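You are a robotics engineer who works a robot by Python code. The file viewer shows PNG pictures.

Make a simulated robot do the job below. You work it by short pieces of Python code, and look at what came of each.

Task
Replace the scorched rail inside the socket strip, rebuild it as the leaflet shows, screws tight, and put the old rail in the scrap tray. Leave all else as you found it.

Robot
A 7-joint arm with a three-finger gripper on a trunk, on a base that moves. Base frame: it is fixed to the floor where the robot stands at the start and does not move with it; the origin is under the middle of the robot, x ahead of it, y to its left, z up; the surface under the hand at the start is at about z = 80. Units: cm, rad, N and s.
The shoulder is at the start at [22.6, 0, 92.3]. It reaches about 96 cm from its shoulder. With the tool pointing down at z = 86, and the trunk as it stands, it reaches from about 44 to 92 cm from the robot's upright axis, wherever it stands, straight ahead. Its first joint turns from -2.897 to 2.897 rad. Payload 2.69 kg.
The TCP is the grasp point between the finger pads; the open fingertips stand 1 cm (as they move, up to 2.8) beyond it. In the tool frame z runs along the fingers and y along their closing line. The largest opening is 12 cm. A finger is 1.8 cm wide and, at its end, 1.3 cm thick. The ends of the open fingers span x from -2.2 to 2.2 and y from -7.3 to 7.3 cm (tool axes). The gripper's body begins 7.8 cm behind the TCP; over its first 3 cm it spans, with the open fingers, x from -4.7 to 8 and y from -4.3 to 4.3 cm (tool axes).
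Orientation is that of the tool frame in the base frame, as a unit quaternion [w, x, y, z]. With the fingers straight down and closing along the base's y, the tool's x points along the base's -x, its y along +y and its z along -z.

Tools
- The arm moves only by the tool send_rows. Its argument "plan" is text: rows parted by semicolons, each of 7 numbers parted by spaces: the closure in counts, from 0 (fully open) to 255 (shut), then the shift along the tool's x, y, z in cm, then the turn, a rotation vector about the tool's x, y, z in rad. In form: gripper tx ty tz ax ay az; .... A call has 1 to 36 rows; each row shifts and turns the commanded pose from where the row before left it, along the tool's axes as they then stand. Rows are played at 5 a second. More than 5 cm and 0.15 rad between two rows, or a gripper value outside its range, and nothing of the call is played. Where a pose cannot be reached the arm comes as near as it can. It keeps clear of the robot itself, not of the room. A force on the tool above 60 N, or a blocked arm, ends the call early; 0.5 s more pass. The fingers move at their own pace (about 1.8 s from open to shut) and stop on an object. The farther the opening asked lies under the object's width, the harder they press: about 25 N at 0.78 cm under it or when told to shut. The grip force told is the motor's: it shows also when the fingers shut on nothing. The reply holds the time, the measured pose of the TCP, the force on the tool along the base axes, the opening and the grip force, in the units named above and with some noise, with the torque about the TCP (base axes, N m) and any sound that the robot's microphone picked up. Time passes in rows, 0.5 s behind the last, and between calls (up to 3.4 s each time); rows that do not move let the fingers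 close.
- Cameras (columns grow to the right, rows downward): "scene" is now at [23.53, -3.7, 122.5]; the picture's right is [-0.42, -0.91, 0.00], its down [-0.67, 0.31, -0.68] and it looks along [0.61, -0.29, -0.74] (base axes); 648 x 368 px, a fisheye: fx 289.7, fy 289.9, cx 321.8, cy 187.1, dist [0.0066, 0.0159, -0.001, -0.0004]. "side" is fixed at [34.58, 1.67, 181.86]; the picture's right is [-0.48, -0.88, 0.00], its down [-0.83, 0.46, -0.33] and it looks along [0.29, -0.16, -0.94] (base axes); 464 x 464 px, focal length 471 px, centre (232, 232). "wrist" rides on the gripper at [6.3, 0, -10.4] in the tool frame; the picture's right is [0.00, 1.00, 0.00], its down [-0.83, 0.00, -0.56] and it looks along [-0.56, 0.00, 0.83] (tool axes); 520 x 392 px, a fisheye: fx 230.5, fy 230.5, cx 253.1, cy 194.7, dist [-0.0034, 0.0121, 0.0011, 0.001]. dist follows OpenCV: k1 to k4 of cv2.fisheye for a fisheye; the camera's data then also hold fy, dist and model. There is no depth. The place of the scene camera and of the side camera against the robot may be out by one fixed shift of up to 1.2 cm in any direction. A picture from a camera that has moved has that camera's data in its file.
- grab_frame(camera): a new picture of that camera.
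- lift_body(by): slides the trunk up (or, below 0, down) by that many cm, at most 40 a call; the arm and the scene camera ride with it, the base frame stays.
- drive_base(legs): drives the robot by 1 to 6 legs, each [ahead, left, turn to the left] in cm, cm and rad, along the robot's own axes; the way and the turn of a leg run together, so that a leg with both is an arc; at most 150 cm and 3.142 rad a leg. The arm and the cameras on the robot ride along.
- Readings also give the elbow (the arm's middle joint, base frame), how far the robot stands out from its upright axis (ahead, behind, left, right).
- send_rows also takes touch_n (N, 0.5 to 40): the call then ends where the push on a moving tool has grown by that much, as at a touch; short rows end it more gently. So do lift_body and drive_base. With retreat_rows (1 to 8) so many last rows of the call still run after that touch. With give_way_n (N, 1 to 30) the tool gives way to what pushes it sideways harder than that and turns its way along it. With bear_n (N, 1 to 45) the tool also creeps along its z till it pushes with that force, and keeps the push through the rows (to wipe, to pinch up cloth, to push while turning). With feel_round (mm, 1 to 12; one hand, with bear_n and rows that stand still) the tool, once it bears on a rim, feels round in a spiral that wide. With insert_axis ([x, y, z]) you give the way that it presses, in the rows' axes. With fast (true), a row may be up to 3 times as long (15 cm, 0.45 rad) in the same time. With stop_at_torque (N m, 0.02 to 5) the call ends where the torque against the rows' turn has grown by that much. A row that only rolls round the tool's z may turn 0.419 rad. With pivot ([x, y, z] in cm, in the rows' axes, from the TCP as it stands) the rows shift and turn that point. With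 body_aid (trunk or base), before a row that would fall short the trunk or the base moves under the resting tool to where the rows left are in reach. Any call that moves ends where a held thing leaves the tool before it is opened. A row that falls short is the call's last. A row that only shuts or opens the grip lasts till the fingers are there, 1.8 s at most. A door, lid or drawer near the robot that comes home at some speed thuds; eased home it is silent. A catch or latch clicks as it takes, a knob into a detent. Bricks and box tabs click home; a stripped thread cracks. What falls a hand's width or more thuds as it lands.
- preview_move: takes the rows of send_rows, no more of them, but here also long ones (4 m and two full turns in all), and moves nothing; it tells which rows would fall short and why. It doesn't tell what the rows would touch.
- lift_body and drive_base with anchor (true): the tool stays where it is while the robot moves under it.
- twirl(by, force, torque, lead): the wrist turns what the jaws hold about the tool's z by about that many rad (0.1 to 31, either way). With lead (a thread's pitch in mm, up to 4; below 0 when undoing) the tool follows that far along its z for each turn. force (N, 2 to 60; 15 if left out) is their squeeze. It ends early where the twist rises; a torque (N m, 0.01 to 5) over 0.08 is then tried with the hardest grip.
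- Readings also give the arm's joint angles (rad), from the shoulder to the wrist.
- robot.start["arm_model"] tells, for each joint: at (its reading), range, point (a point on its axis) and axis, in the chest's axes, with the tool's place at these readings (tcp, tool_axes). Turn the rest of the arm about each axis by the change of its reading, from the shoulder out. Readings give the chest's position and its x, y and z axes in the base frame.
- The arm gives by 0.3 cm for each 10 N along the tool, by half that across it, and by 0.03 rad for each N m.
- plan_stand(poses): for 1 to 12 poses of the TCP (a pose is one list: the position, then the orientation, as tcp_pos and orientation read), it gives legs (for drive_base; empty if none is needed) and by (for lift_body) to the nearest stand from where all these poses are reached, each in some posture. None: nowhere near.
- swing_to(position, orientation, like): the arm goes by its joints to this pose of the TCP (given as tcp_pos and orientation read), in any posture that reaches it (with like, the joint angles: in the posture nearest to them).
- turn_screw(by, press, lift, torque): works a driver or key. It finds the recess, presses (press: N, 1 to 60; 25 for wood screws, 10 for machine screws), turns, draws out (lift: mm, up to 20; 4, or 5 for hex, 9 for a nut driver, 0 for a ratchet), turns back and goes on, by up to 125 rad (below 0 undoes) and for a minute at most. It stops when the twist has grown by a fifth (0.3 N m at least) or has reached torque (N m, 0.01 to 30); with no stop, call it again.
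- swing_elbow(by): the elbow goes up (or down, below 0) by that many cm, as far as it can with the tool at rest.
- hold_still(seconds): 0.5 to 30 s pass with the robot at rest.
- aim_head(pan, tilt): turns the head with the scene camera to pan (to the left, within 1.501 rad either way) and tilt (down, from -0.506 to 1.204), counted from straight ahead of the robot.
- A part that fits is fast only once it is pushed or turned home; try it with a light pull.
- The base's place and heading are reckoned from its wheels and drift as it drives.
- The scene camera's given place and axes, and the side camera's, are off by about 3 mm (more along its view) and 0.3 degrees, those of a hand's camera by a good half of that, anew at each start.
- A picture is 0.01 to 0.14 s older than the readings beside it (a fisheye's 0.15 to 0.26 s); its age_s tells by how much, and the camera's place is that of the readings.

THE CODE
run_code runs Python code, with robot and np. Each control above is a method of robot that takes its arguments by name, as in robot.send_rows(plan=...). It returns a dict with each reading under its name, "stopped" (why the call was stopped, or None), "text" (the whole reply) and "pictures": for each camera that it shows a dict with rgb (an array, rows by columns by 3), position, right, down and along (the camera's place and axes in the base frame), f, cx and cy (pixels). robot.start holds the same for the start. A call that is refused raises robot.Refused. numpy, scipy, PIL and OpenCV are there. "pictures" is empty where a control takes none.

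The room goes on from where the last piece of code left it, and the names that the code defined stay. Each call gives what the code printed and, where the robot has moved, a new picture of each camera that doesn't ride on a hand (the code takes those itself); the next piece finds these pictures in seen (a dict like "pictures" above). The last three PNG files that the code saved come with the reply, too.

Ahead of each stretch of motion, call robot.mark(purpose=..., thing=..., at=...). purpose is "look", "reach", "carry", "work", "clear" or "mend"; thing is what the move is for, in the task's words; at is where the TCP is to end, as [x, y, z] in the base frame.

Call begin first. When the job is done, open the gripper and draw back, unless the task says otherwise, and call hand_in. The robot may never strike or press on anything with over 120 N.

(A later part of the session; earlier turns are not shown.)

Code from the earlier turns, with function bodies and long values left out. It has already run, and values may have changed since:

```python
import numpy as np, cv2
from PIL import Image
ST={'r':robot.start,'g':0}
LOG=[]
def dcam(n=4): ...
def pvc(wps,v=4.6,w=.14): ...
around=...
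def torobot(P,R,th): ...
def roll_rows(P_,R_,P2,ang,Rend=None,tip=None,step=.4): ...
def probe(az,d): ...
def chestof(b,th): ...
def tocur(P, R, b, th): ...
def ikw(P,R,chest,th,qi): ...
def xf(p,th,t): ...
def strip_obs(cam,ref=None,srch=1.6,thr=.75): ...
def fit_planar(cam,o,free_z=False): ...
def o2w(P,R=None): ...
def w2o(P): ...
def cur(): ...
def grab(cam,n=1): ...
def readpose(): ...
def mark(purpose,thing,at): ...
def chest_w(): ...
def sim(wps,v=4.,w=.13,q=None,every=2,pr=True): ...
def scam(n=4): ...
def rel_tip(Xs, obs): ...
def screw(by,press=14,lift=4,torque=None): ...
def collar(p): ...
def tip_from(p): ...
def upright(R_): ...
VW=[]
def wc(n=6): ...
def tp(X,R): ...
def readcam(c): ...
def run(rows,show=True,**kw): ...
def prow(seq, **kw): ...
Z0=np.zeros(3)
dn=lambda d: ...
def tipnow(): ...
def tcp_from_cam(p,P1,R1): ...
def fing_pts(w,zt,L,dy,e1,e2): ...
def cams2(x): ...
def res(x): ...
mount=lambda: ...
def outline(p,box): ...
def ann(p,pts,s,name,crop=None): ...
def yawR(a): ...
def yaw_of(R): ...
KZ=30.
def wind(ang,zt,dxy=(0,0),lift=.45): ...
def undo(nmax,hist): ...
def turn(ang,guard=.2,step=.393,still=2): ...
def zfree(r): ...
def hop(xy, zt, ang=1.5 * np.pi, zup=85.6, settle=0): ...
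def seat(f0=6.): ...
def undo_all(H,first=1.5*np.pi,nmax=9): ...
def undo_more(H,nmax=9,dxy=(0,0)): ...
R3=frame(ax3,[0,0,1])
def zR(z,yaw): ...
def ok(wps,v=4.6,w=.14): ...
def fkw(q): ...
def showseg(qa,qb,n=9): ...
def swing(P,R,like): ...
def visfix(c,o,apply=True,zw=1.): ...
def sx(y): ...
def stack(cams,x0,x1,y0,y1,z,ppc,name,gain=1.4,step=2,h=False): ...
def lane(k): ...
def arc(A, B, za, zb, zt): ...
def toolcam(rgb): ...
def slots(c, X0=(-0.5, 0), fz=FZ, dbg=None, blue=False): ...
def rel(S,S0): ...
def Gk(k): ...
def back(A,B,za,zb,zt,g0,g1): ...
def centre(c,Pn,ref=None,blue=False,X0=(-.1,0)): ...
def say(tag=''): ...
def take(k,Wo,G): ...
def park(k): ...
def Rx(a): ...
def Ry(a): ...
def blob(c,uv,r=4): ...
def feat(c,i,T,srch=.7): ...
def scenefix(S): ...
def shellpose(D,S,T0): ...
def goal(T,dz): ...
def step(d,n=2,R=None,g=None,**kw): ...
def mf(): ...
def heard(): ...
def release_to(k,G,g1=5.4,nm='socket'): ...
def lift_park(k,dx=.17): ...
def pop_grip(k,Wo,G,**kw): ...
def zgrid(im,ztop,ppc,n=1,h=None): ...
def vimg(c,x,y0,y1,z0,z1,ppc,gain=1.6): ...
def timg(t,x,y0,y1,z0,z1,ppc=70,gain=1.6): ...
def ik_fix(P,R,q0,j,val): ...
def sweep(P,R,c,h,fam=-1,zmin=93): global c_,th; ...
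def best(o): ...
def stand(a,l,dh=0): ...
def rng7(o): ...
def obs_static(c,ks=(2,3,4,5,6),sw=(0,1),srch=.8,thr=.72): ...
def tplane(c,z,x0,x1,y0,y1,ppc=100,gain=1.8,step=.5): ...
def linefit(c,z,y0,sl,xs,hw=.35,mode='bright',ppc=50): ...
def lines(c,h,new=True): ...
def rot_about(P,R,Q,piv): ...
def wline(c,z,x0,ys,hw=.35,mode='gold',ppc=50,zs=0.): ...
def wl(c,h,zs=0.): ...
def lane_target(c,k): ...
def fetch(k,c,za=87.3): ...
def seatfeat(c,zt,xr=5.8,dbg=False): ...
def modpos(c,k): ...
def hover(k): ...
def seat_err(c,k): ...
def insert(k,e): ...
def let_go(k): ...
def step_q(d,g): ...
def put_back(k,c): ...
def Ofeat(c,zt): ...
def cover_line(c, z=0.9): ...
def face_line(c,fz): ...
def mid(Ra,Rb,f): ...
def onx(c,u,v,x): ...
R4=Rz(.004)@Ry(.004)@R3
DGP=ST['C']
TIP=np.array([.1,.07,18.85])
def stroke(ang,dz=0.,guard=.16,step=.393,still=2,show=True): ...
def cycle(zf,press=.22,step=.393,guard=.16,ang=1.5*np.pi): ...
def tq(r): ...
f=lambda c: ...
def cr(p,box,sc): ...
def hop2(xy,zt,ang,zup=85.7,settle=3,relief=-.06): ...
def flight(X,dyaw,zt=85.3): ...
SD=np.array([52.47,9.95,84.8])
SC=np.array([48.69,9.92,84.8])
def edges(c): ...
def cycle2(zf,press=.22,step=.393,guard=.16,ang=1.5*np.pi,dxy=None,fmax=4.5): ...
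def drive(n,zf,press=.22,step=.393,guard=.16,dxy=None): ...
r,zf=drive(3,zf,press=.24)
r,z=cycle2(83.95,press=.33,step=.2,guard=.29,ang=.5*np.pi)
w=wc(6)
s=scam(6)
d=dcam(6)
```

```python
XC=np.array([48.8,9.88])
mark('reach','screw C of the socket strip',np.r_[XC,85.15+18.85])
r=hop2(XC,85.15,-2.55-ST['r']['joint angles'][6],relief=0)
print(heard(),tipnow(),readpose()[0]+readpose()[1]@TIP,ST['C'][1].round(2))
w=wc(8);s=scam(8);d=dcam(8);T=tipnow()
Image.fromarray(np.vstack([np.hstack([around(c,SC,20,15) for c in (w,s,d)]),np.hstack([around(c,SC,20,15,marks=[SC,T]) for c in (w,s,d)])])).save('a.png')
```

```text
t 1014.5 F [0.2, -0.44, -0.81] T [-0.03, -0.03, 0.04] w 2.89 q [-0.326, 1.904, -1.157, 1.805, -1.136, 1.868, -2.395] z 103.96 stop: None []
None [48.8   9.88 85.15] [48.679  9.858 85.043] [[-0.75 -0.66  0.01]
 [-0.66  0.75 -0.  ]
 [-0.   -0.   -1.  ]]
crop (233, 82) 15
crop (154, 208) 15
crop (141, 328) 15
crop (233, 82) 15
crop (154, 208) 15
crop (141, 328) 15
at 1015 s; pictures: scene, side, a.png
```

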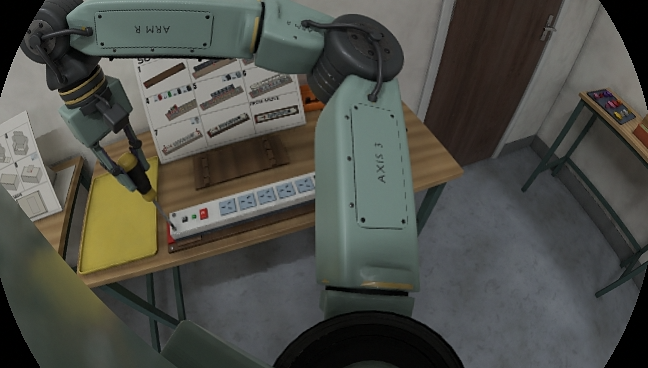

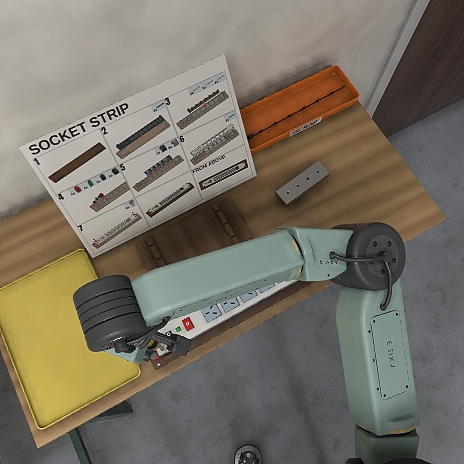

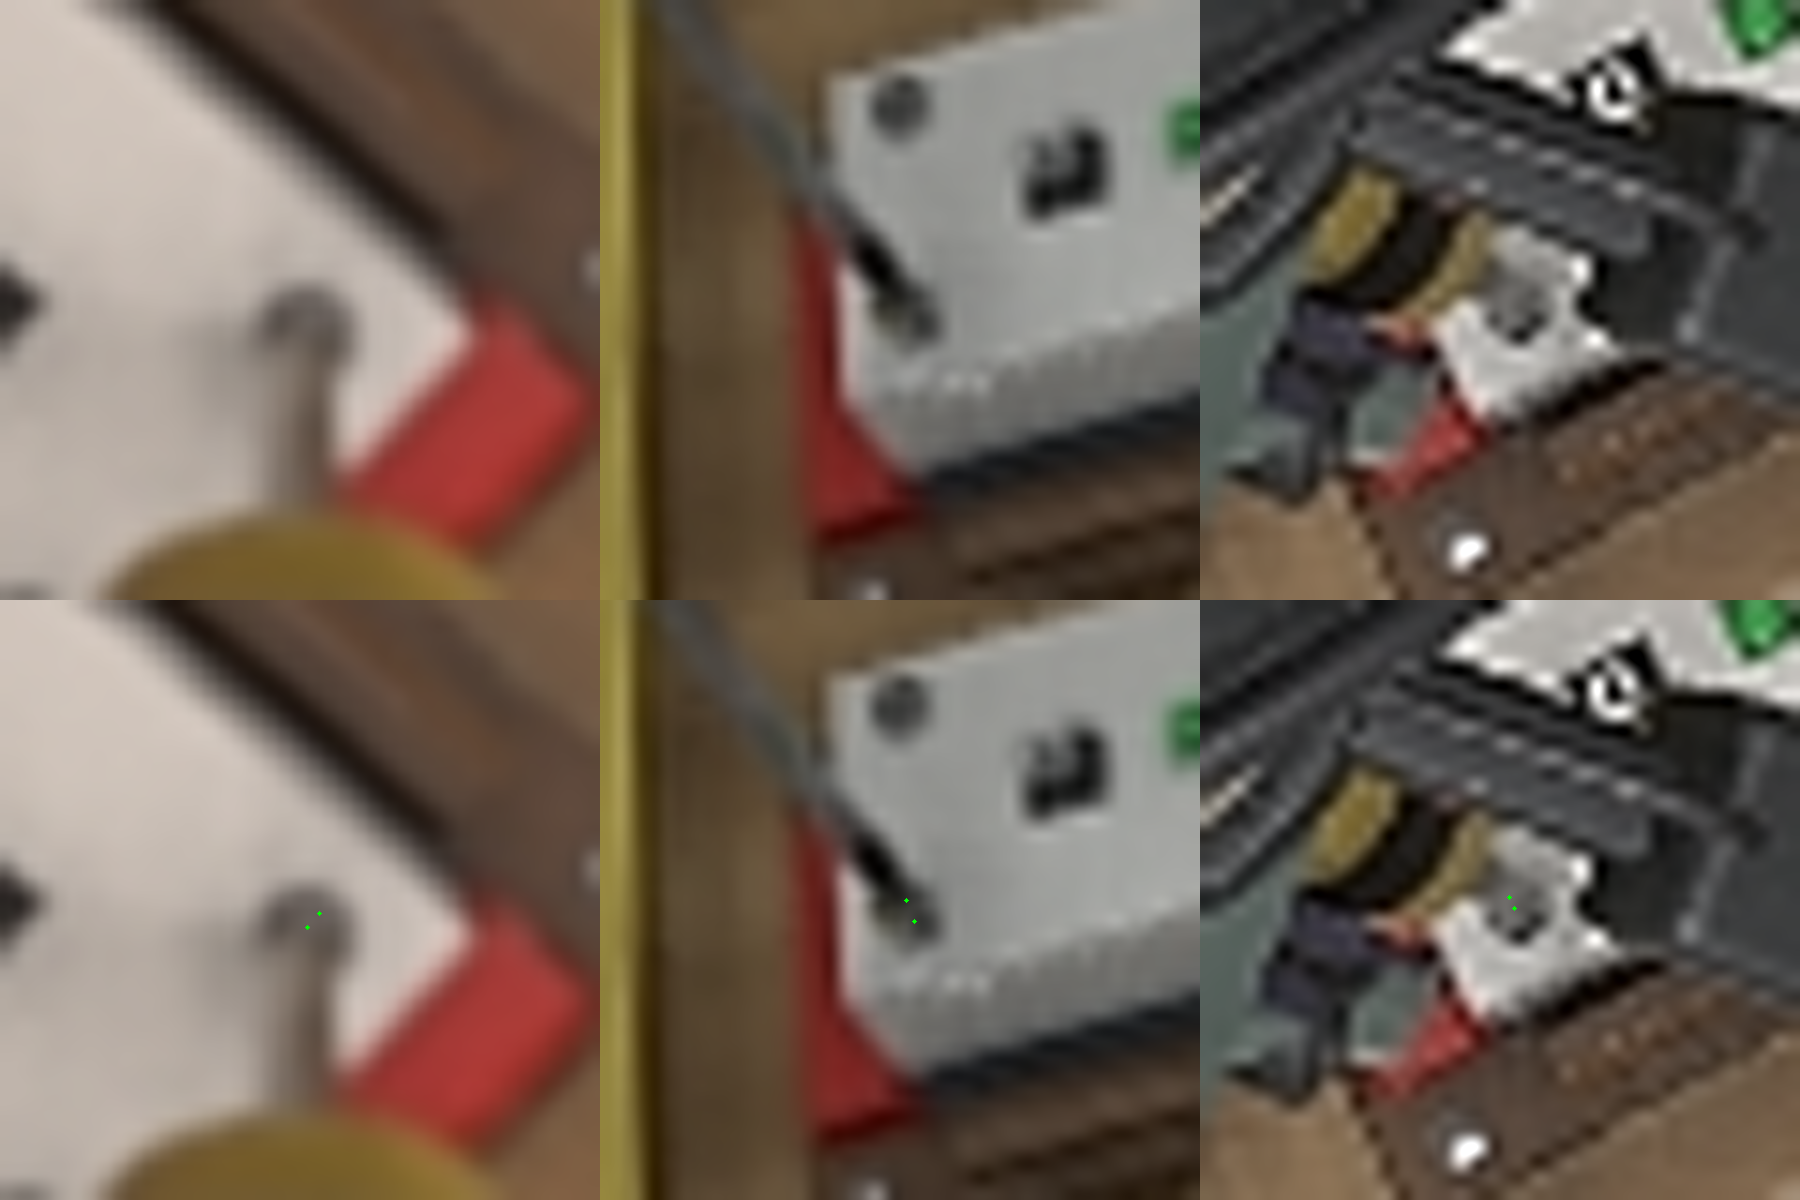

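```python
mark('work','screw C of the socket strip',ST['C'][0]-[0,0,.7])
r=prow([(np.array([.09,.11,-.12]),0)]+[(dn(.14),0)]*4+[(Z0,0)]*2)
z=zfree(r);print('tracked',tipnow(),'read',readpose()[0]+readpose()[1]@TIP,'free',z)
w=wc(6);s=scam(6);d=dcam(6);row1=np.hstack([around(c,SC,20,15) for c in (w,s,d)])
if np.abs(mf()[:2]).max()<2 and z<84.85:
    r=stroke(.5*np.pi,.1,guard=.16,step=.32,still=2);z=zfree(r);print(heard())
    if z<84.7 and not r['stopped']:
        r=stroke(np.pi,.04+max(0,.22-(z-tipnow()[2])),guard=.16);zf=zfree(r)
w=wc(6);s=scam(6);d=dcam(6)
Image.fromarray(np.vstack([row1,np.hstack([around(c,SC,20,15) for c in (w,s,d)])])).save('a.png')
```

```text
t 1016.0 F [-0.25, -0.62, 7.11] T [-0.11, 0.05, -0.03] w 2.89 q [-0.332, 1.899, -1.166, 1.805, -1.143, 1.862, -2.395] z 103.48 stop: None []
tracked [48.89  9.99 84.47] read [48.831  9.95  84.644] free 84.72700000000003
crop (233, 82) 15
crop (154, 208) 15
crop (141, 328) 15
t 1017.6 F [-0.6, -0.21, 9.71] T [-0.02, 0.02, 0.01] w 2.89 q [-0.278, 2.023, -1.248, 1.805, -1.051, 1.747, -0.892] z 103.48 stop: None []
   free height 84.714 read tip [48.77 10.1  84.62]
None
crop (231, 83) 15
crop (154, 208) 15
crop (141, 328) 15
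at 1018 s; pictures: scene, side, a.png
```

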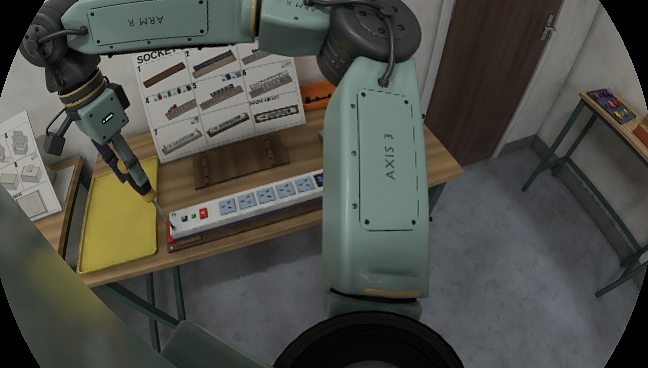

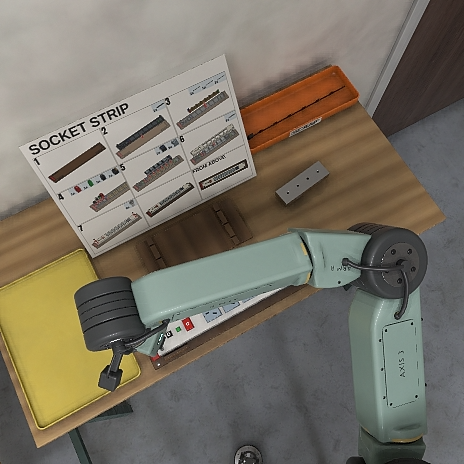

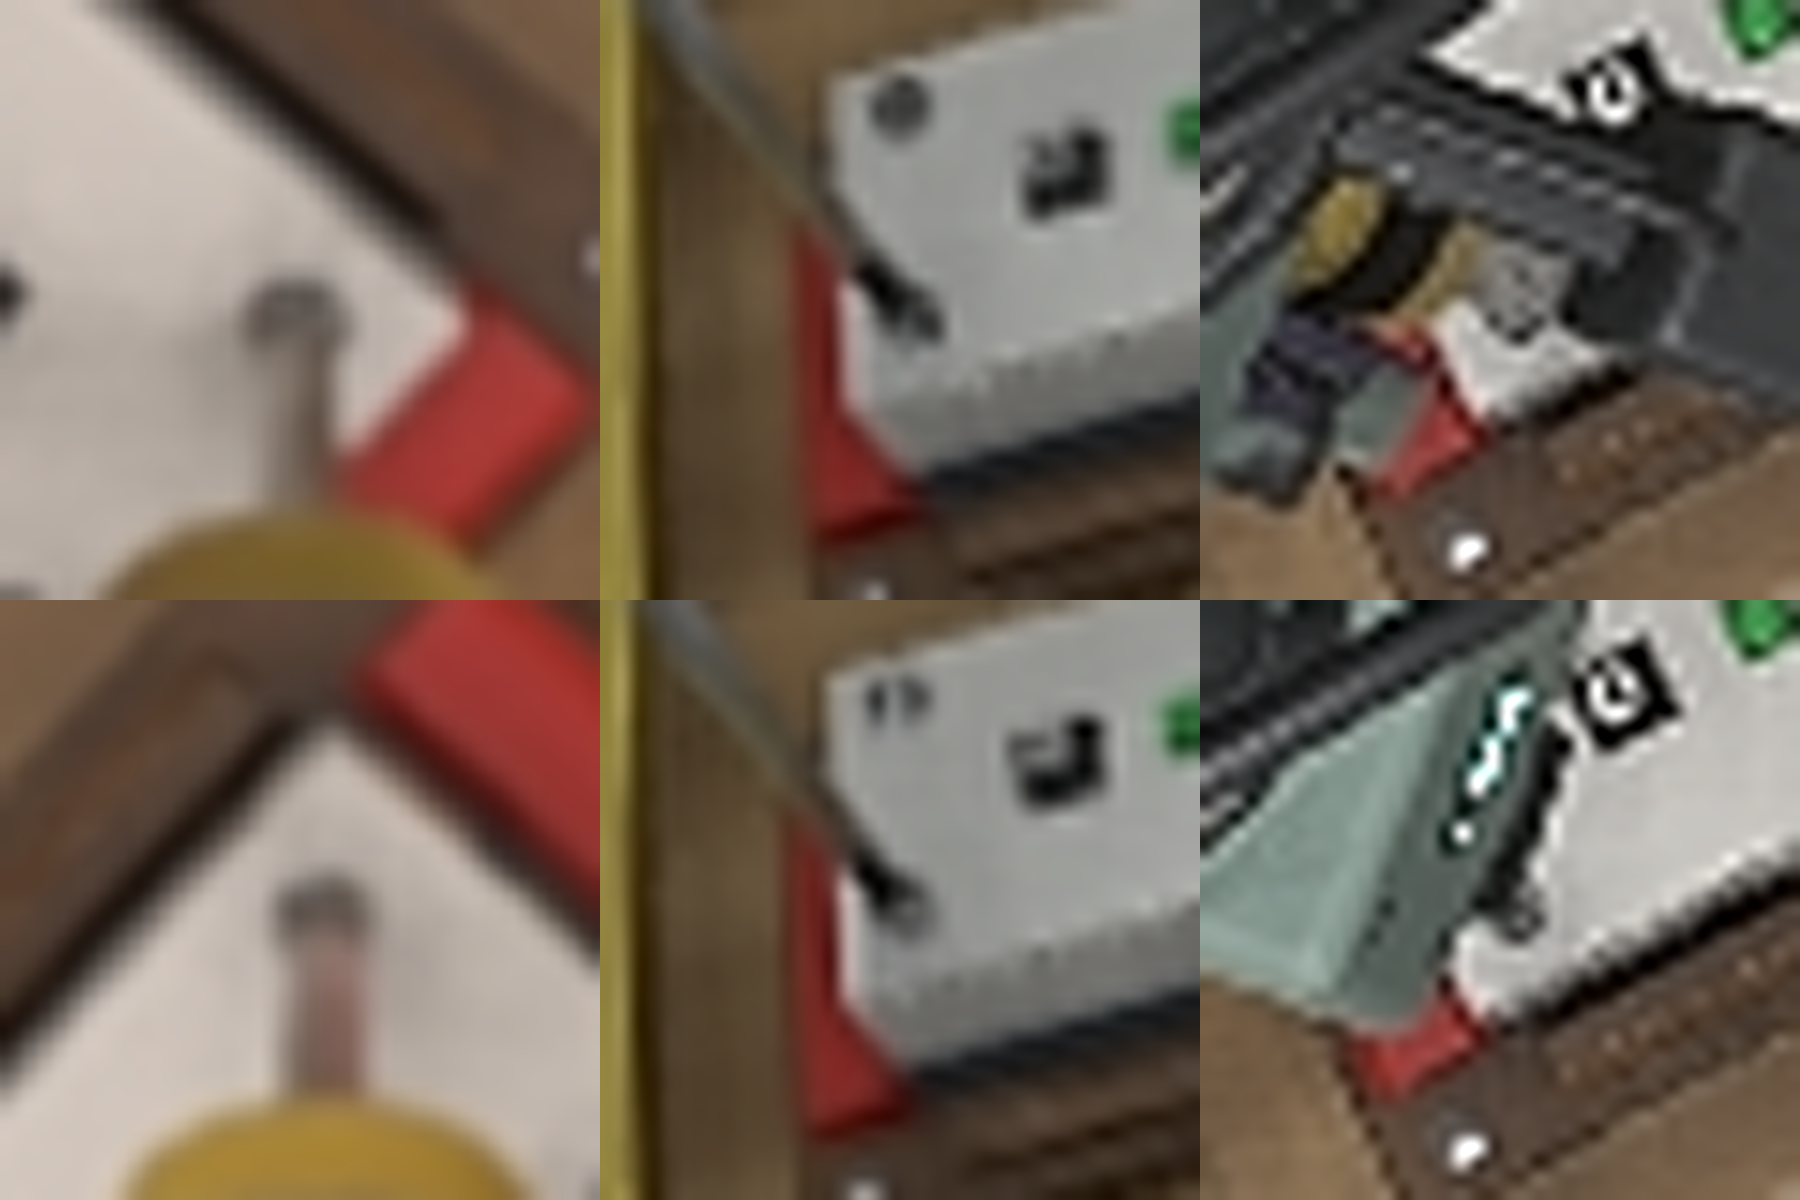

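```python
r=stroke(np.pi,.02,guard=.16);zf=zfree(r);print(heard())
w=wc(6);s=scam(6);d=dcam(6);row1=np.hstack([around(c,SC,20,15) for c in (w,s,d)])
Image.fromarray(row1).save('a.png')
```

```text
t 1019.6 F [-0.53, -0.88, 4.85] T [-0.17, 0.14, 0.01] w 2.89 q [-0.284, 2.018, -1.248, 1.808, -1.056, 1.751, 2.258] z 103.39 stop: None []
   free height 84.532 read tip [48.8   9.86 84.5 ]
None
crop (234, 84) 15
crop (154, 208) 15
crop (141, 328) 15
at 1020 s; pictures: scene, side, a.png
```

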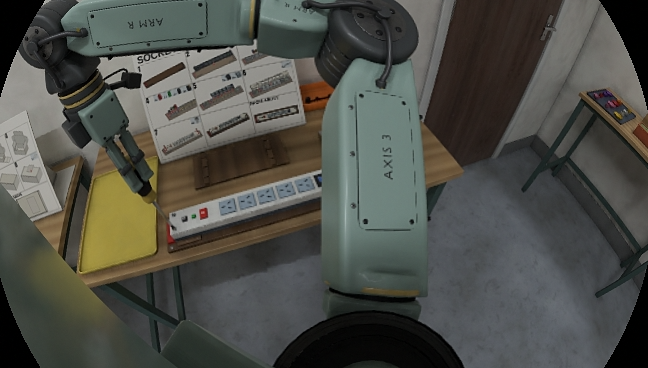

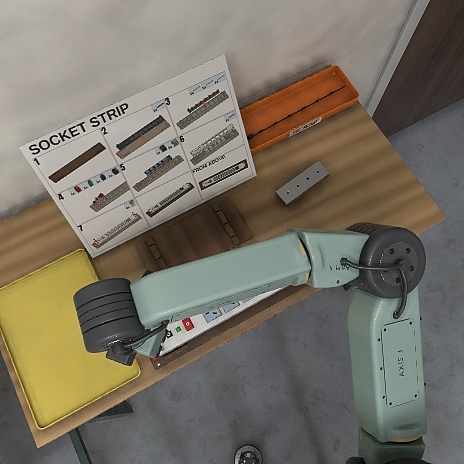

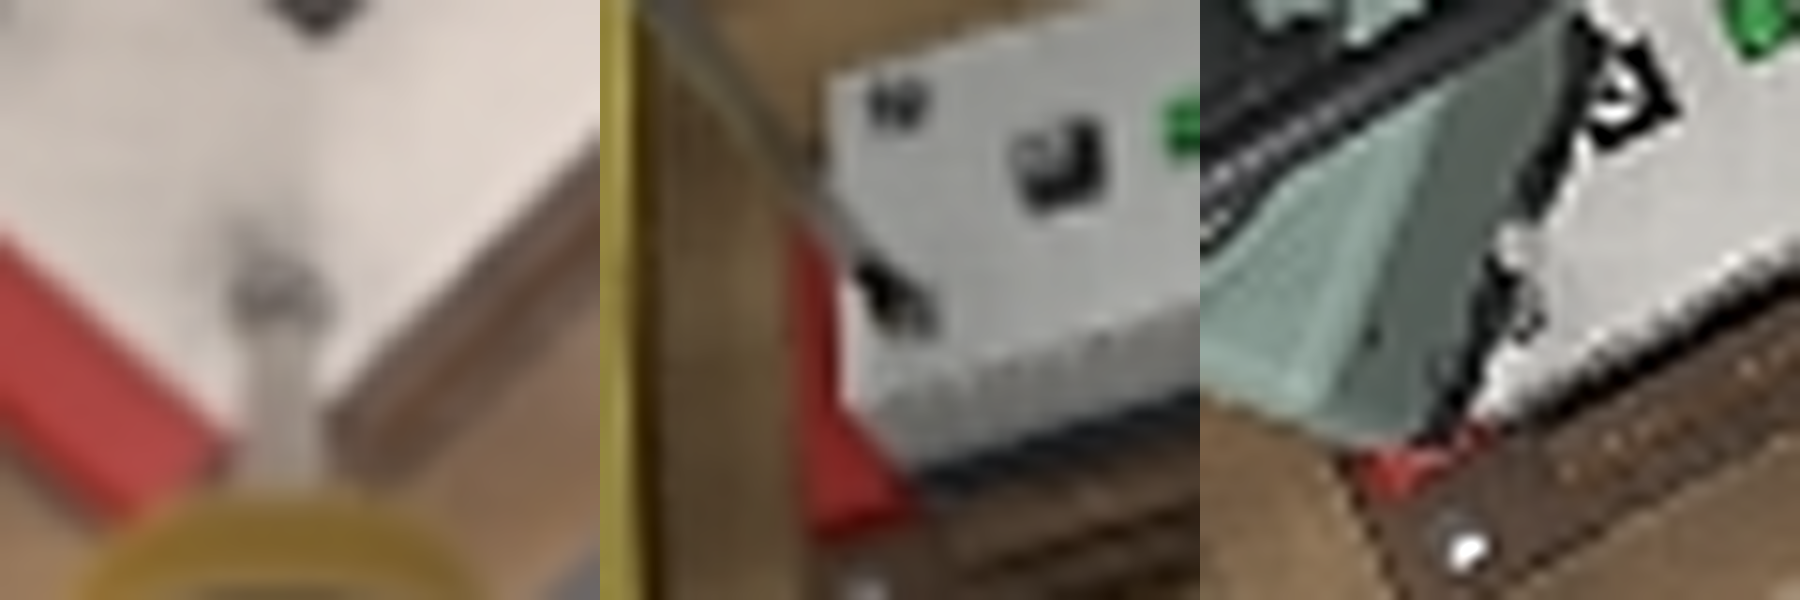

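```python
r,zf=drive(5,zf,press=.24,dxy=(-.03,-.05));print(zf)
if r is not None and not r['stopped'] and not heard():
    r,z=cycle2(zf,press=.35,step=.35,guard=.28);print(z,[l.get('heard') for l in LOG[-2:]])
w=wc(6);s=scam(6);d=dcam(6)
Image.fromarray(np.hstack([around(c,SC,20,15) for c in (w,s,d)])).save('a.png')
```

```text
seat F [ 0.5 -0.3  7.5] T [0.04, 0.04, 0.0] z 103.36 None
t 1026.0 F [0.01, -1.09, 5.23] T [-0.15, 0.05, 0.02] w 2.89 q [-0.284, 2.016, -1.25, 1.81, -1.059, 1.751, 2.26] z 103.36 stop: None []
   free height 84.434 read tip [48.91  9.91 84.45]
   seat F [0.4 0.8 4.5] T [0.07, 0.09, -0.03] z 103.29 None
t 1032.6 F [-0.22, -0.03, 5.17] T [-0.01, 0.0, 0.0] w 2.89 q [-0.279, 2.011, -1.243, 1.815, -1.061, 1.749, 2.267] z 103.35 stop: None []
   free height 84.357 read tip [48.78  9.86 84.41]
   seat F [-0.3  0.5  5.7] T [0.07, 0.07, -0.03] z 103.32 None
t 1039.1 F [-0.12, -0.17, 2.5] T [-0.05, -0.02, 0.03] w 2.89 q [-0.281, 2.005, -1.241, 1.819, -1.066, 1.752, 2.278] z 103.29 stop: None []
   free height 84.192 read tip [48.75  9.91 84.42]
   seat F [-0.3  0.5  5. ] T [0.04, 0.12, -0.03] z 103.13 None
t 1045.5 F [-0.04, -0.34, 5.56] T [-0.03, 0.01, -0.01] w 2.89 q [-0.288, 2.0, -1.239, 1.815, -1.072, 1.761, 2.279] z 103.12 stop: None []
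   free height 84.174 read tip [48.76  9.9  84.28]
   seat F [0.6 1.  4.6] T [0.15, -0.01, 0.01] z 103.04 None
t 1052.0 F [0.07, 0.62, 0.82] T [0.09, 0.02, 0.01] w 2.89 q [-0.281, 1.986, -1.229, 1.82, -1.079, 1.765, 2.278] z 103.05 stop: None []
   free height 83.947 read tip [48.77  9.82 84.19]
84.04300000000005
   seat F [-0.8 -0.1  8. ] T [0.0, 0.12, -0.01] z 103.04 None
t 1058.8 F [0.1, 0.05, 4.55] T [-0.06, 0.01, 0.05] w 2.89 q [-0.274, 2.019, -1.257, 1.822, -1.056, 1.731, 2.262] z 102.94 stop: None []
   free height 83.813 read tip [48.85  9.9  84.08]
83.8126666666668 [None, None]
crop (233, 86) 15
crop (154, 208) 15
crop (141, 328) 15
at 1059 s; pictures: scene, side, a.png
```

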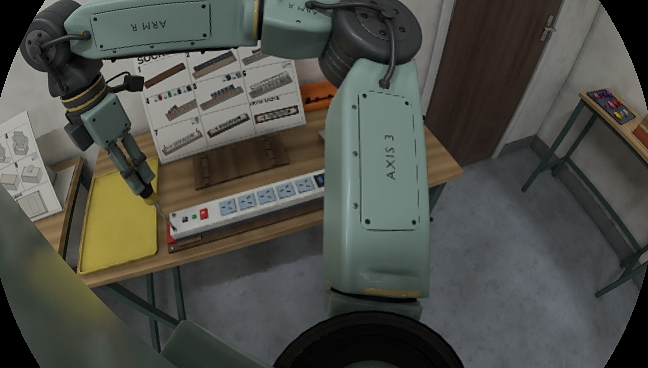

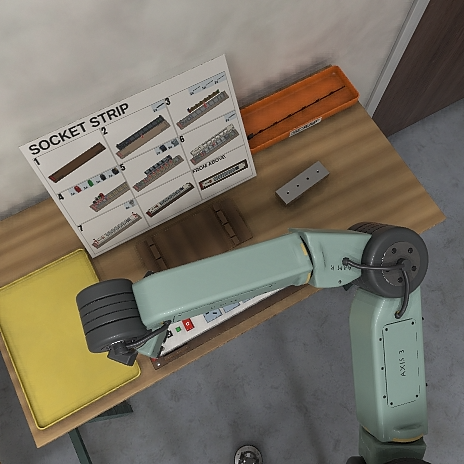

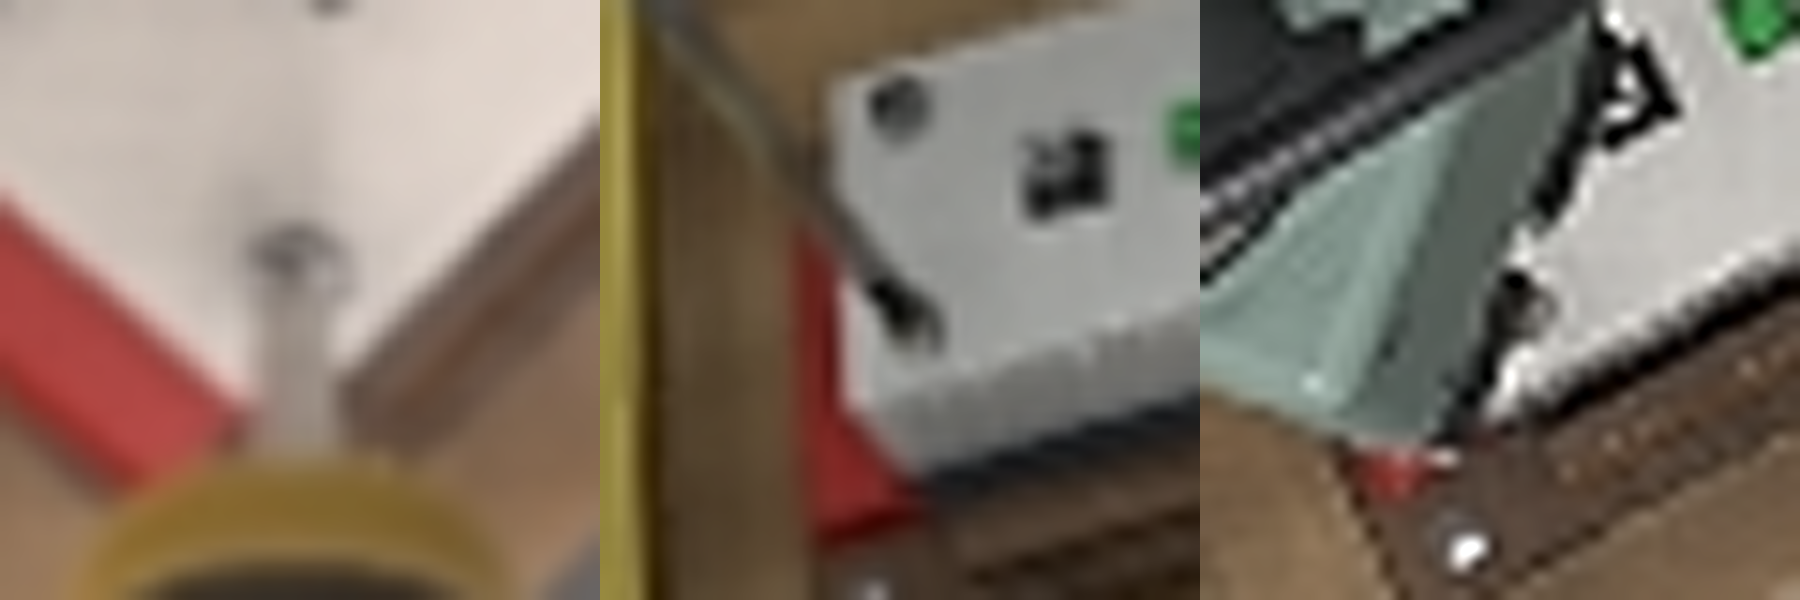

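```python
r,z=cycle2(83.83,press=.33,step=.22,guard=.29);print(z,[l.get('heard') for l in LOG[-2:]]);print(ST['r']['text'])
w=wc(6);s=scam(6);d=dcam(6)
Image.fromarray(np.hstack([around(c,SC,20,15) for c in (w,s,d)])).save('a.png')
```

```text
seat F [-1.   0.2  9.8] T [0.09, 0.1, -0.04] z 103.03 None
t 1067.0 F [0.2, 0.0, -0.1] T [0.0, -0.03, 0.02] w 2.89 q [-0.269, 2.005, -1.237, 1.833, -1.07, 1.745, -0.222] z 103.03 stop: stopped in row 11: the torque grew by the amount asked; the commanded pose is now the measured one []
   free height 84.180 read tip [48.84  9.97 84.16]
84.17989920709543 [None, None]
time_s: 1067.0
tcp_pos: [49.36, 8.67, 103.03]
orientation: [0.003, 0.689, 0.725, 0.005]
wrist_force: [0.2, 0.0, -0.1]
torque: [0.0, -0.03, 0.02]
gripper_width: 2.89
grip_force: 25.1
joint angles: [-0.269, 2.005, -1.237, 1.833, -1.07, 1.745, -0.222]
elbow: [40.15, -25.49, 118.05]
joints allow a turn about the tool's z of: [3.316, -2.793]
trunk travel left (down, up): [-59.9, 1.4]
robot x, y, heading: [-4.7, 4.85, -0.819]
stands out: [60.3, 30.6, 48.2, 30.6]
chest position: [4.1, -4.0, 102.19]
chest axes: [[0.6805, -0.7328, 0.0001], [0.7328, 0.6805, 0.0], [-0.0001, 0.0, 1.0]]
head pan, tilt: [0.452, 0.901]
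stops so far: 1, the hardest at 64 N
stopped in row 11: the torque grew by the amount asked; the commanded pose is now the measured one
crop (231, 84) 15
crop (154, 208) 15
crop (141, 328) 15
at 1067 s; pictures: scene, side, a.png
```

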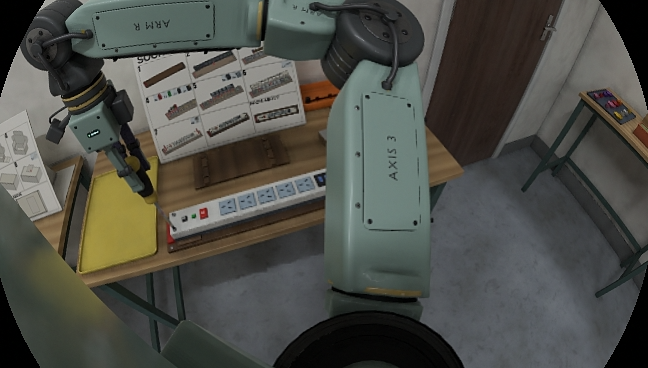

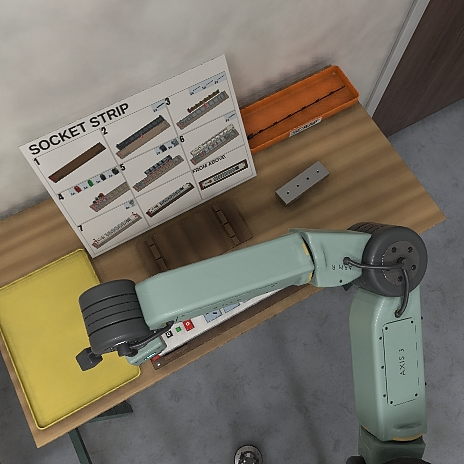

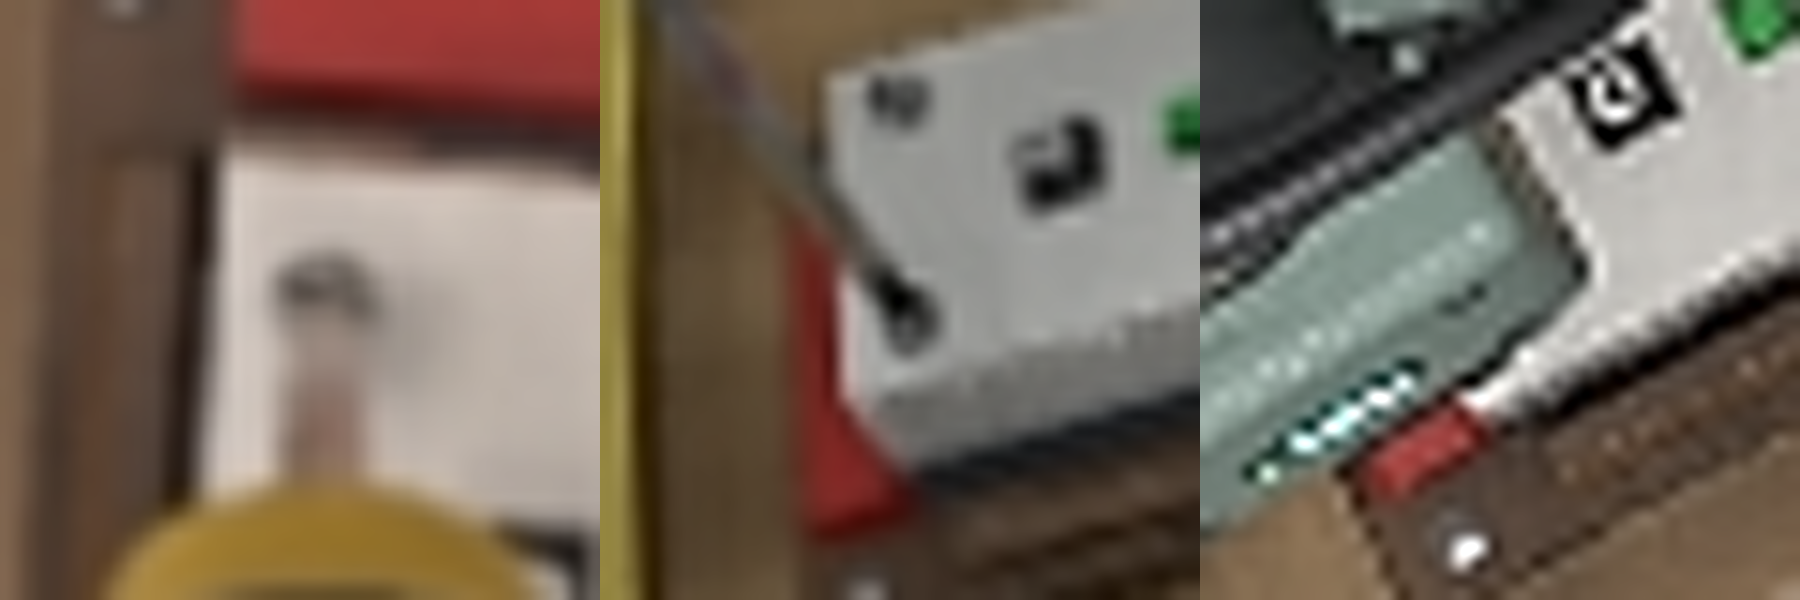

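```python
for i in list(range(0,27))+list(range(129,136))+list(range(300,312)):
    l=LOG[i];print(i,l['time_s'],l['tcp_pos'],l['orientation'],'F',l.get('mean force',l['wrist_force']),'T',l['torque'],'w',l['gripper_width'],'q',np.round(l['joint angles'],2))
print(DGP, R3.round(2), R4.round(2))
d0=robot.start['pictures']['side']['rgb'];s0=robot.start['pictures']['scene']['rgb']
Image.fromarray(cv2.resize(d0[130:270,310:450],None,fx=7,fy=7,interpolation=cv2.INTER_CUBIC)).save('a.png')
print(len(VW),[ (i,np.round(VW[i]['position'],0).tolist()) for i in list(range(0,14))+list(range(118,127))])
```

```text
T [0.06, -0.01, 0.0] w 11.99 q [-0.68  2.02  0.92  1.82  0.92  2.01  1.7 ]
1 3.3 [55.9, -25.28, 113.99] [0.0, 0.0, 1.0, 0.0] F [0.8, 0.0, -0.1] T [0.0, 0.02, 0.02] w 11.99 q [-0.69  2.02  0.92  1.82  0.92  2.01  1.71]
2 11.0 [43.4, -56.57, 90.03] [-0.106, 0.802, 0.146, 0.569] F [0.3, -0.4, -0.2] T [0.01, 0.01, 0.01] w 5.99 q [ 2.01  0.7  -0.59  1.71 -1.35  1.79 -0.9 ]
3 11.5 [43.4, -56.58, 90.02] [-0.106, 0.802, 0.146, 0.569] F [-0.15, -0.23, 0.12] T [-0.02, 0.01, -0.02] w 5.99 q [ 2.01  0.7  -0.59  1.71 -1.35  1.78 -0.9 ]
4 13.6 [49.08, -53.67, 83.33] [-0.086, 0.711, 0.165, 0.678] F [0.0, -0.7, 0.4] T [0.0, 0.02, 0.02] w 4.78 q [ 1.86  0.42 -0.48  1.69 -1.37  1.69 -1.19]
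5 15.0 [49.85, -53.68, 82.73] [-0.09, 0.71, 0.167, 0.678] F [0.8, 0.7, -0.2] T [-0.01, 0.05, 0.02] w 4.78 q [ 1.84  0.42 -0.48  1.67 -1.37  1.68 -1.21]
6 15.5 [49.87, -53.67, 82.74] [-0.089, 0.71, 0.167, 0.678] F [-0.38, 0.04, -0.17] T [-0.01, 0.02, -0.02] w 4.78 q [ 1.84  0.42 -0.48  1.68 -1.37  1.68 -1.2 ]
7 16.7 [49.87, -53.67, 82.74] [-0.091, 0.71, 0.168, 0.678] F [0.02, -0.03, 0.05] T [-0.03, 0.03, -0.02] w 3.25 q [ 1.84  0.42 -0.48  1.67 -1.37  1.68 -1.21]
8 18.8 [40.36, -52.6, 82.85] [-0.002, 0.727, 0.001, 0.686] F [0.0, -0.3, 0.0] T [0.03, 0.08, 0.01] w 3.25 q [ 2.04  0.15 -0.35  2.   -1.51  1.67 -1.  ]
9 19.3 [40.45, -52.46, 82.81] [0.0, 0.728, -0.001, 0.685] F [-0.35, -0.67, -0.92] T [0.02, 0.05, -0.01] w 3.25 q [ 2.04  0.15 -0.35  2.   -1.52  1.67 -1.  ]
10 19.8 [40.44, -52.46, 82.81] [0.0, 0.729, -0.001, 0.685] F [0.6, 0.3, -1.0] T [0.02, 0.06, -0.01] w 3.25 q [ 2.04  0.15 -0.35  2.   -1.52  1.67 -1.  ]
11 20.6 [40.53, -52.57, 82.74] [0.001, 0.729, -0.002, 0.685] F [0.16, 0.0, -0.11] T [0.0, 0.02, 0.0] w 4.08 q [ 2.04  0.15 -0.35  2.   -1.52  1.67 -1.  ]
12 22.1 [41.52, -52.39, 82.13] [0.0, 0.726, 0.001, 0.688] F [0.0, -0.3, 0.2] T [0.01, 0.02, -0.03] w 4.08 q [ 2.02  0.14 -0.36  1.99 -1.52  1.65 -1.02]
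13 23.0 [41.51, -52.39, 82.14] [0.0, 0.726, 0.001, 0.688] F [0.07, 0.05, 0.05] T [-0.02, -0.02, -0.01] w 3.36 q [ 2.02  0.14 -0.36  1.99 -1.52  1.65 -1.02]
14 27.5 [49.55, -29.58, 105.0] [0.002, 1.0, 0.001, 0.002] F [-0.07, -0.24, -1.12] T [-0.01, 0.0, 0.02] w 3.36 q [ 1.78  1.93 -0.98  2.13 -0.94  1.82  0.55]
15 28.6 [49.6, -29.66, 104.58] [0.002, 1.0, 0.001, 0.002] F [-0.7, -0.6, -0.8] T [-0.02, -0.01, -0.01] w 3.36 q [ 1.78  1.93 -0.99  2.14 -0.95  1.82  0.55]
16 69.2 [49.08, -29.57, 103.97] [-0.01, 0.047, 0.999, 0.001] F [0.0, -0.1, -0.7] T [0.02, 0.03, 0.02] w 3.36 q [ 1.74  1.86 -0.97  2.15 -0.97  1.88 -2.45]
17 69.7 [49.09, -29.58, 103.98] [-0.01, 0.046, 0.999, 0.001] F [0.01, -0.36, -0.94] T [0.03, 0.02, 0.01] w 3.36 q [ 1.74  1.86 -0.97  2.15 -0.97  1.88 -2.45]
18 70.0 [49.09, -29.58, 103.98] [-0.01, 0.046, 0.999, 0.001] F [0.12, 0.51, -0.79] T [-0.01, 0.01, 0.0] w 3.36 q [ 1.74  1.86 -0.97  2.15 -0.97  1.88 -2.45]
19 71.1 [48.95, -29.67, 106.02] [-0.01, 0.046, 0.999, 0.001] F [0.1, -0.3, -1.5] T [0.03, -0.02, -0.02] w 3.36 q [ 1.73  1.88 -0.94  2.11 -0.93  1.92 -2.46]
20 72.7 [49.03, -29.75, 106.15] [-0.012, 0.048, 0.999, 0.002] F [0.4, 0.1, -1.3] T [0.02, 0.01, 0.0] w 3.36 q [ 1.58  1.94 -0.94  2.14 -0.88  1.86 -2.4 ]
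21 74.3 [49.02, -29.73, 106.15] [-0.012, 0.048, 0.999, 0.002] F [0.6, -0.4, -0.7] T [-0.01, 0.02, -0.04] w 3.36 q [ 1.58  1.94 -0.94  2.14 -0.88  1.86 -2.4 ]
22 74.5 [49.02, -29.73, 106.15] [-0.012, 0.048, 0.999, 0.002] F [0.24, 0.36, -1.06] T [0.0, 0.0, -0.01] w 3.36 q [ 1.58  1.94 -0.94  2.14 -0.88  1.86 -2.4 ]
23 75.7 [49.02, -29.84, 106.19] [-0.013, 0.048, 0.999, 0.001] F [0.2, -0.1, -1.1] T [0.01, 0.0, 0.0] w 3.36 q [ 1.53  1.95 -0.95  2.14 -0.87  1.85 -2.39]
24 78.0 [31.05, -49.93, 106.04] [-0.011, 0.365, 0.931, 0.004] F [0.1, 0.5, -0.8] T [-0.03, 0.03, -0.05] w 3.36 q [ 1.53  1.96 -0.95  2.14 -0.87  1.85 -2.39]
25 79.3 [31.02, -49.94, 106.04] [-0.011, 0.365, 0.931, 0.004] F [-0.2, -0.3, -1.3] T [-0.02, 0.04, 0.02] w 3.36 q [ 1.53  1.95 -0.95  2.14 -0.87  1.85 -2.39]
26 80.6 [31.02, -49.94, 106.04] [-0.011, 0.365, 0.931, 0.004] F [0.4, 0.3, -1.2] T [0.04, 0.01, 0.01] w 3.36 q [ 1.53  1.95 -0.95  2.14 -0.87  1.85 -2.39]
129 547.4 [42.18, -52.59, 84.9] [0.0, 0.742, -0.009, 0.671] F [0.3, -0.2, -0.1] T [-0.01, 0.03, 0.0] w 2.86 q [ 2.57  0.32 -1.98  2.37 -1.54  1.31 -0.86]
130 548.7 [42.16, -52.57, 84.04] [0.003, 0.737, -0.014, 0.676] F [0.0, -0.01, -0.85] T [-0.03, 0.07, -0.01] w 2.86 q [ 2.72  0.28 -2.11  2.36 -1.55  1.34 -0.89]
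131 550.2 [42.29, -52.76, 82.66] [0.008, 0.733, -0.009, 0.68] F [-0.7, -0.9, 0.5] T [0.0, 0.05, 0.02] w 2.86 q [ 2.84  0.27 -2.22  2.32 -1.55  1.35 -0.96]
132 551.2 [42.14, -52.92, 82.56] [0.009, 0.73, -0.007, 0.683] F [-0.2, -0.19, -0.12] T [-0.01, 0.01, 0.02] w 3.72 q [ 2.84  0.27 -2.23  2.31 -1.54  1.34 -0.98]
133 553.2 [43.27, -53.06, 91.58] [0.009, 0.73, -0.008, 0.683] F [-0.2, -0.2, -0.3] T [0.01, 0.02, -0.01] w 6.46 q [ 2.49 -0.16 -1.73  2.43 -1.73  1.74 -0.7 ]
134 557.0 [44.82, -52.59, 97.95] [-0.075, 0.803, 0.037, 0.59] F [0.3, 0.3, 0.1] T [-0.02, 0.03, 0.0] w 6.46 q [ 1.77  1.32 -1.41  2.35 -0.98  0.73 -0.58]
135 561.2 [50.78, -10.95, 90.2] [0.0, 0.716, 0.698, 0.001] F [-0.01, 0.21, 0.14] T [0.0, 0.04, -0.01] w 7.66 q [ 0.04  1.87 -1.37  2.3  -1.22  1.52 -0.1 ]
300 826.1 [39.87, -53.05, 81.76] [0.007, 0.731, -0.006, 0.682] F [-0.3, 0.8, 0.6] T [0.0, -0.03, 0.02] w 4.15 q [ 1.71  0.43 -1.32  1.97 -1.45  1.09 -1.  ]
301 827.9 [40.53, -53.06, 81.76] [0.007, 0.731, -0.006, 0.682] F [0.08, -0.18, -0.05] T [0.0, 0.0, -0.01] w 4.15 q [ 1.69  0.44 -1.32  1.96 -1.46  1.08 -1.  ]
302 828.7 [40.77, -52.76, 81.81] [0.007, 0.732, -0.006, 0.682] F [1.0, -0.1, -0.3] T [0.0, -0.04, -0.01] w 4.15 q [ 1.69  0.44 -1.32  1.97 -1.46  1.08 -0.99]
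303 829.9 [40.76, -52.77, 81.82] [0.006, 0.735, -0.007, 0.678] F [0.07, -0.11, 0.05] T [-0.01, -0.01, 0.01] w 2.89 q [ 1.69  0.44 -1.32  1.97 -1.47  1.08 -0.98]
304 835.0 [48.75, -30.8, 105.15] [0.0, 0.883, 0.469, -0.001] F [0.21, -0.01, -0.74] T [0.01, -0.03, -0.01] w 2.89 q [ 0.66  1.96 -1.16  1.81 -1.08  1.85 -0.49]
305 836.5 [48.27, -30.71, 103.9] [0.0, 0.883, 0.469, -0.001] F [0.4, -0.9, -1.0] T [-0.03, -0.03, -0.02] w 2.89 q [ 0.68  1.94 -1.17  1.85 -1.09  1.83 -0.49]
306 838.6 [48.41, -30.77, 103.58] [0.0, 0.883, 0.469, -0.001] F [0.5, 0.0, 0.1] T [-0.03, -0.02, -0.02] w 2.89 q [ 0.68  1.94 -1.17  1.85 -1.1   1.83 -0.48]
307 839.0 [48.41, -30.76, 103.57] [0.0, 0.883, 0.469, -0.001] F [0.5, -0.4, 5.5] T [-0.03, -0.01, -0.01] w 2.89 q [ 0.68  1.94 -1.17  1.85 -1.1   1.82 -0.48]
308 841.5 [48.66, -30.71, 103.4] [0.001, -0.63, 0.777, -0.001] F [0.65, 0.54, 3.23] T [0.08, -0.08, 0.0] w 2.89 q [ 0.7   2.   -1.22  1.85 -1.05  1.75  2.23]
309 845.0 [48.7, -30.73, 103.4] [0.0, 0.101, 0.995, -0.002] F [0.4, 1.4, 4.5] T [0.06, 0.02, -0.03] w 2.89 q [ 0.65  1.88 -1.14  1.85 -1.13  1.87 -2.42]
310 847.9 [48.68, -30.55, 103.38] [-0.004, -0.632, 0.775, 0.0] F [-0.21, -0.16, 5.08] T [0.04, 0.05, -0.01] w 2.89 q [ 0.69  2.   -1.22  1.84 -1.06  1.77  2.24]
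311 851.5 [48.67, -30.8, 103.33] [-0.001, 0.102, 0.995, 0.001] F [-0.4, 1.2, 4.7] T [0.09, -0.01, -0.05] w 2.89 q [ 0.65  1.9  -1.15  1.84 -1.12  1.86 -2.43]
(array([ 41.365, -51.97 ,  82.059]), array([[ 0.074,  0.004,  0.997],
       [ 0.   , -1.   ,  0.004],
       [ 0.997,  0.   , -0.074]])) [[ 0.07  0.    1.  ]
 [ 0.   -1.    0.  ]
 [ 1.    0.   -0.07]] [[ 0.07  0.    1.  ]
 [ 0.   -1.    0.  ]
 [ 1.    0.   -0.07]]
151 [(0, [44.0, -31.0, 114.0]), (1, [47.0, -28.0, 113.0]), (2, [56.0, -30.0, 116.0]), (3, [49.0, -36.0, 115.0]), (4, [49.0, -36.0, 114.0]), (5, [42.0, -30.0, 114.0]), (6, [45.0, -24.0, 114.0]), (7, [45.0, -22.0, 119.0]), (8, [47.0, -22.0, 112.0]), (9, [54.0, -27.0, 112.0]), (10, [52.0, -34.0, 112.0]), (11, [54.0, -35.0, 113.0]), (12, [58.0, -28.0, 112.0]), (13, [47.0, -31.0, 112.0]), (118, [65.0, -1.0, 95.0]), (119, [51.0, -4.0, 98.0]), (120, [51.0, -4.0, 96.0]), (121, [51.0, -4.0, 95.0]), (122, [51.0, -4.0, 95.0]), (123, [30.0, -52.0, 93.0]), (124, [32.0, -52.0, 88.0]), (125, [32.0, -52.0, 89.0]), (126, [52.0, -25.0, 116.0])]
at 1067 s; pictures: a.png
```

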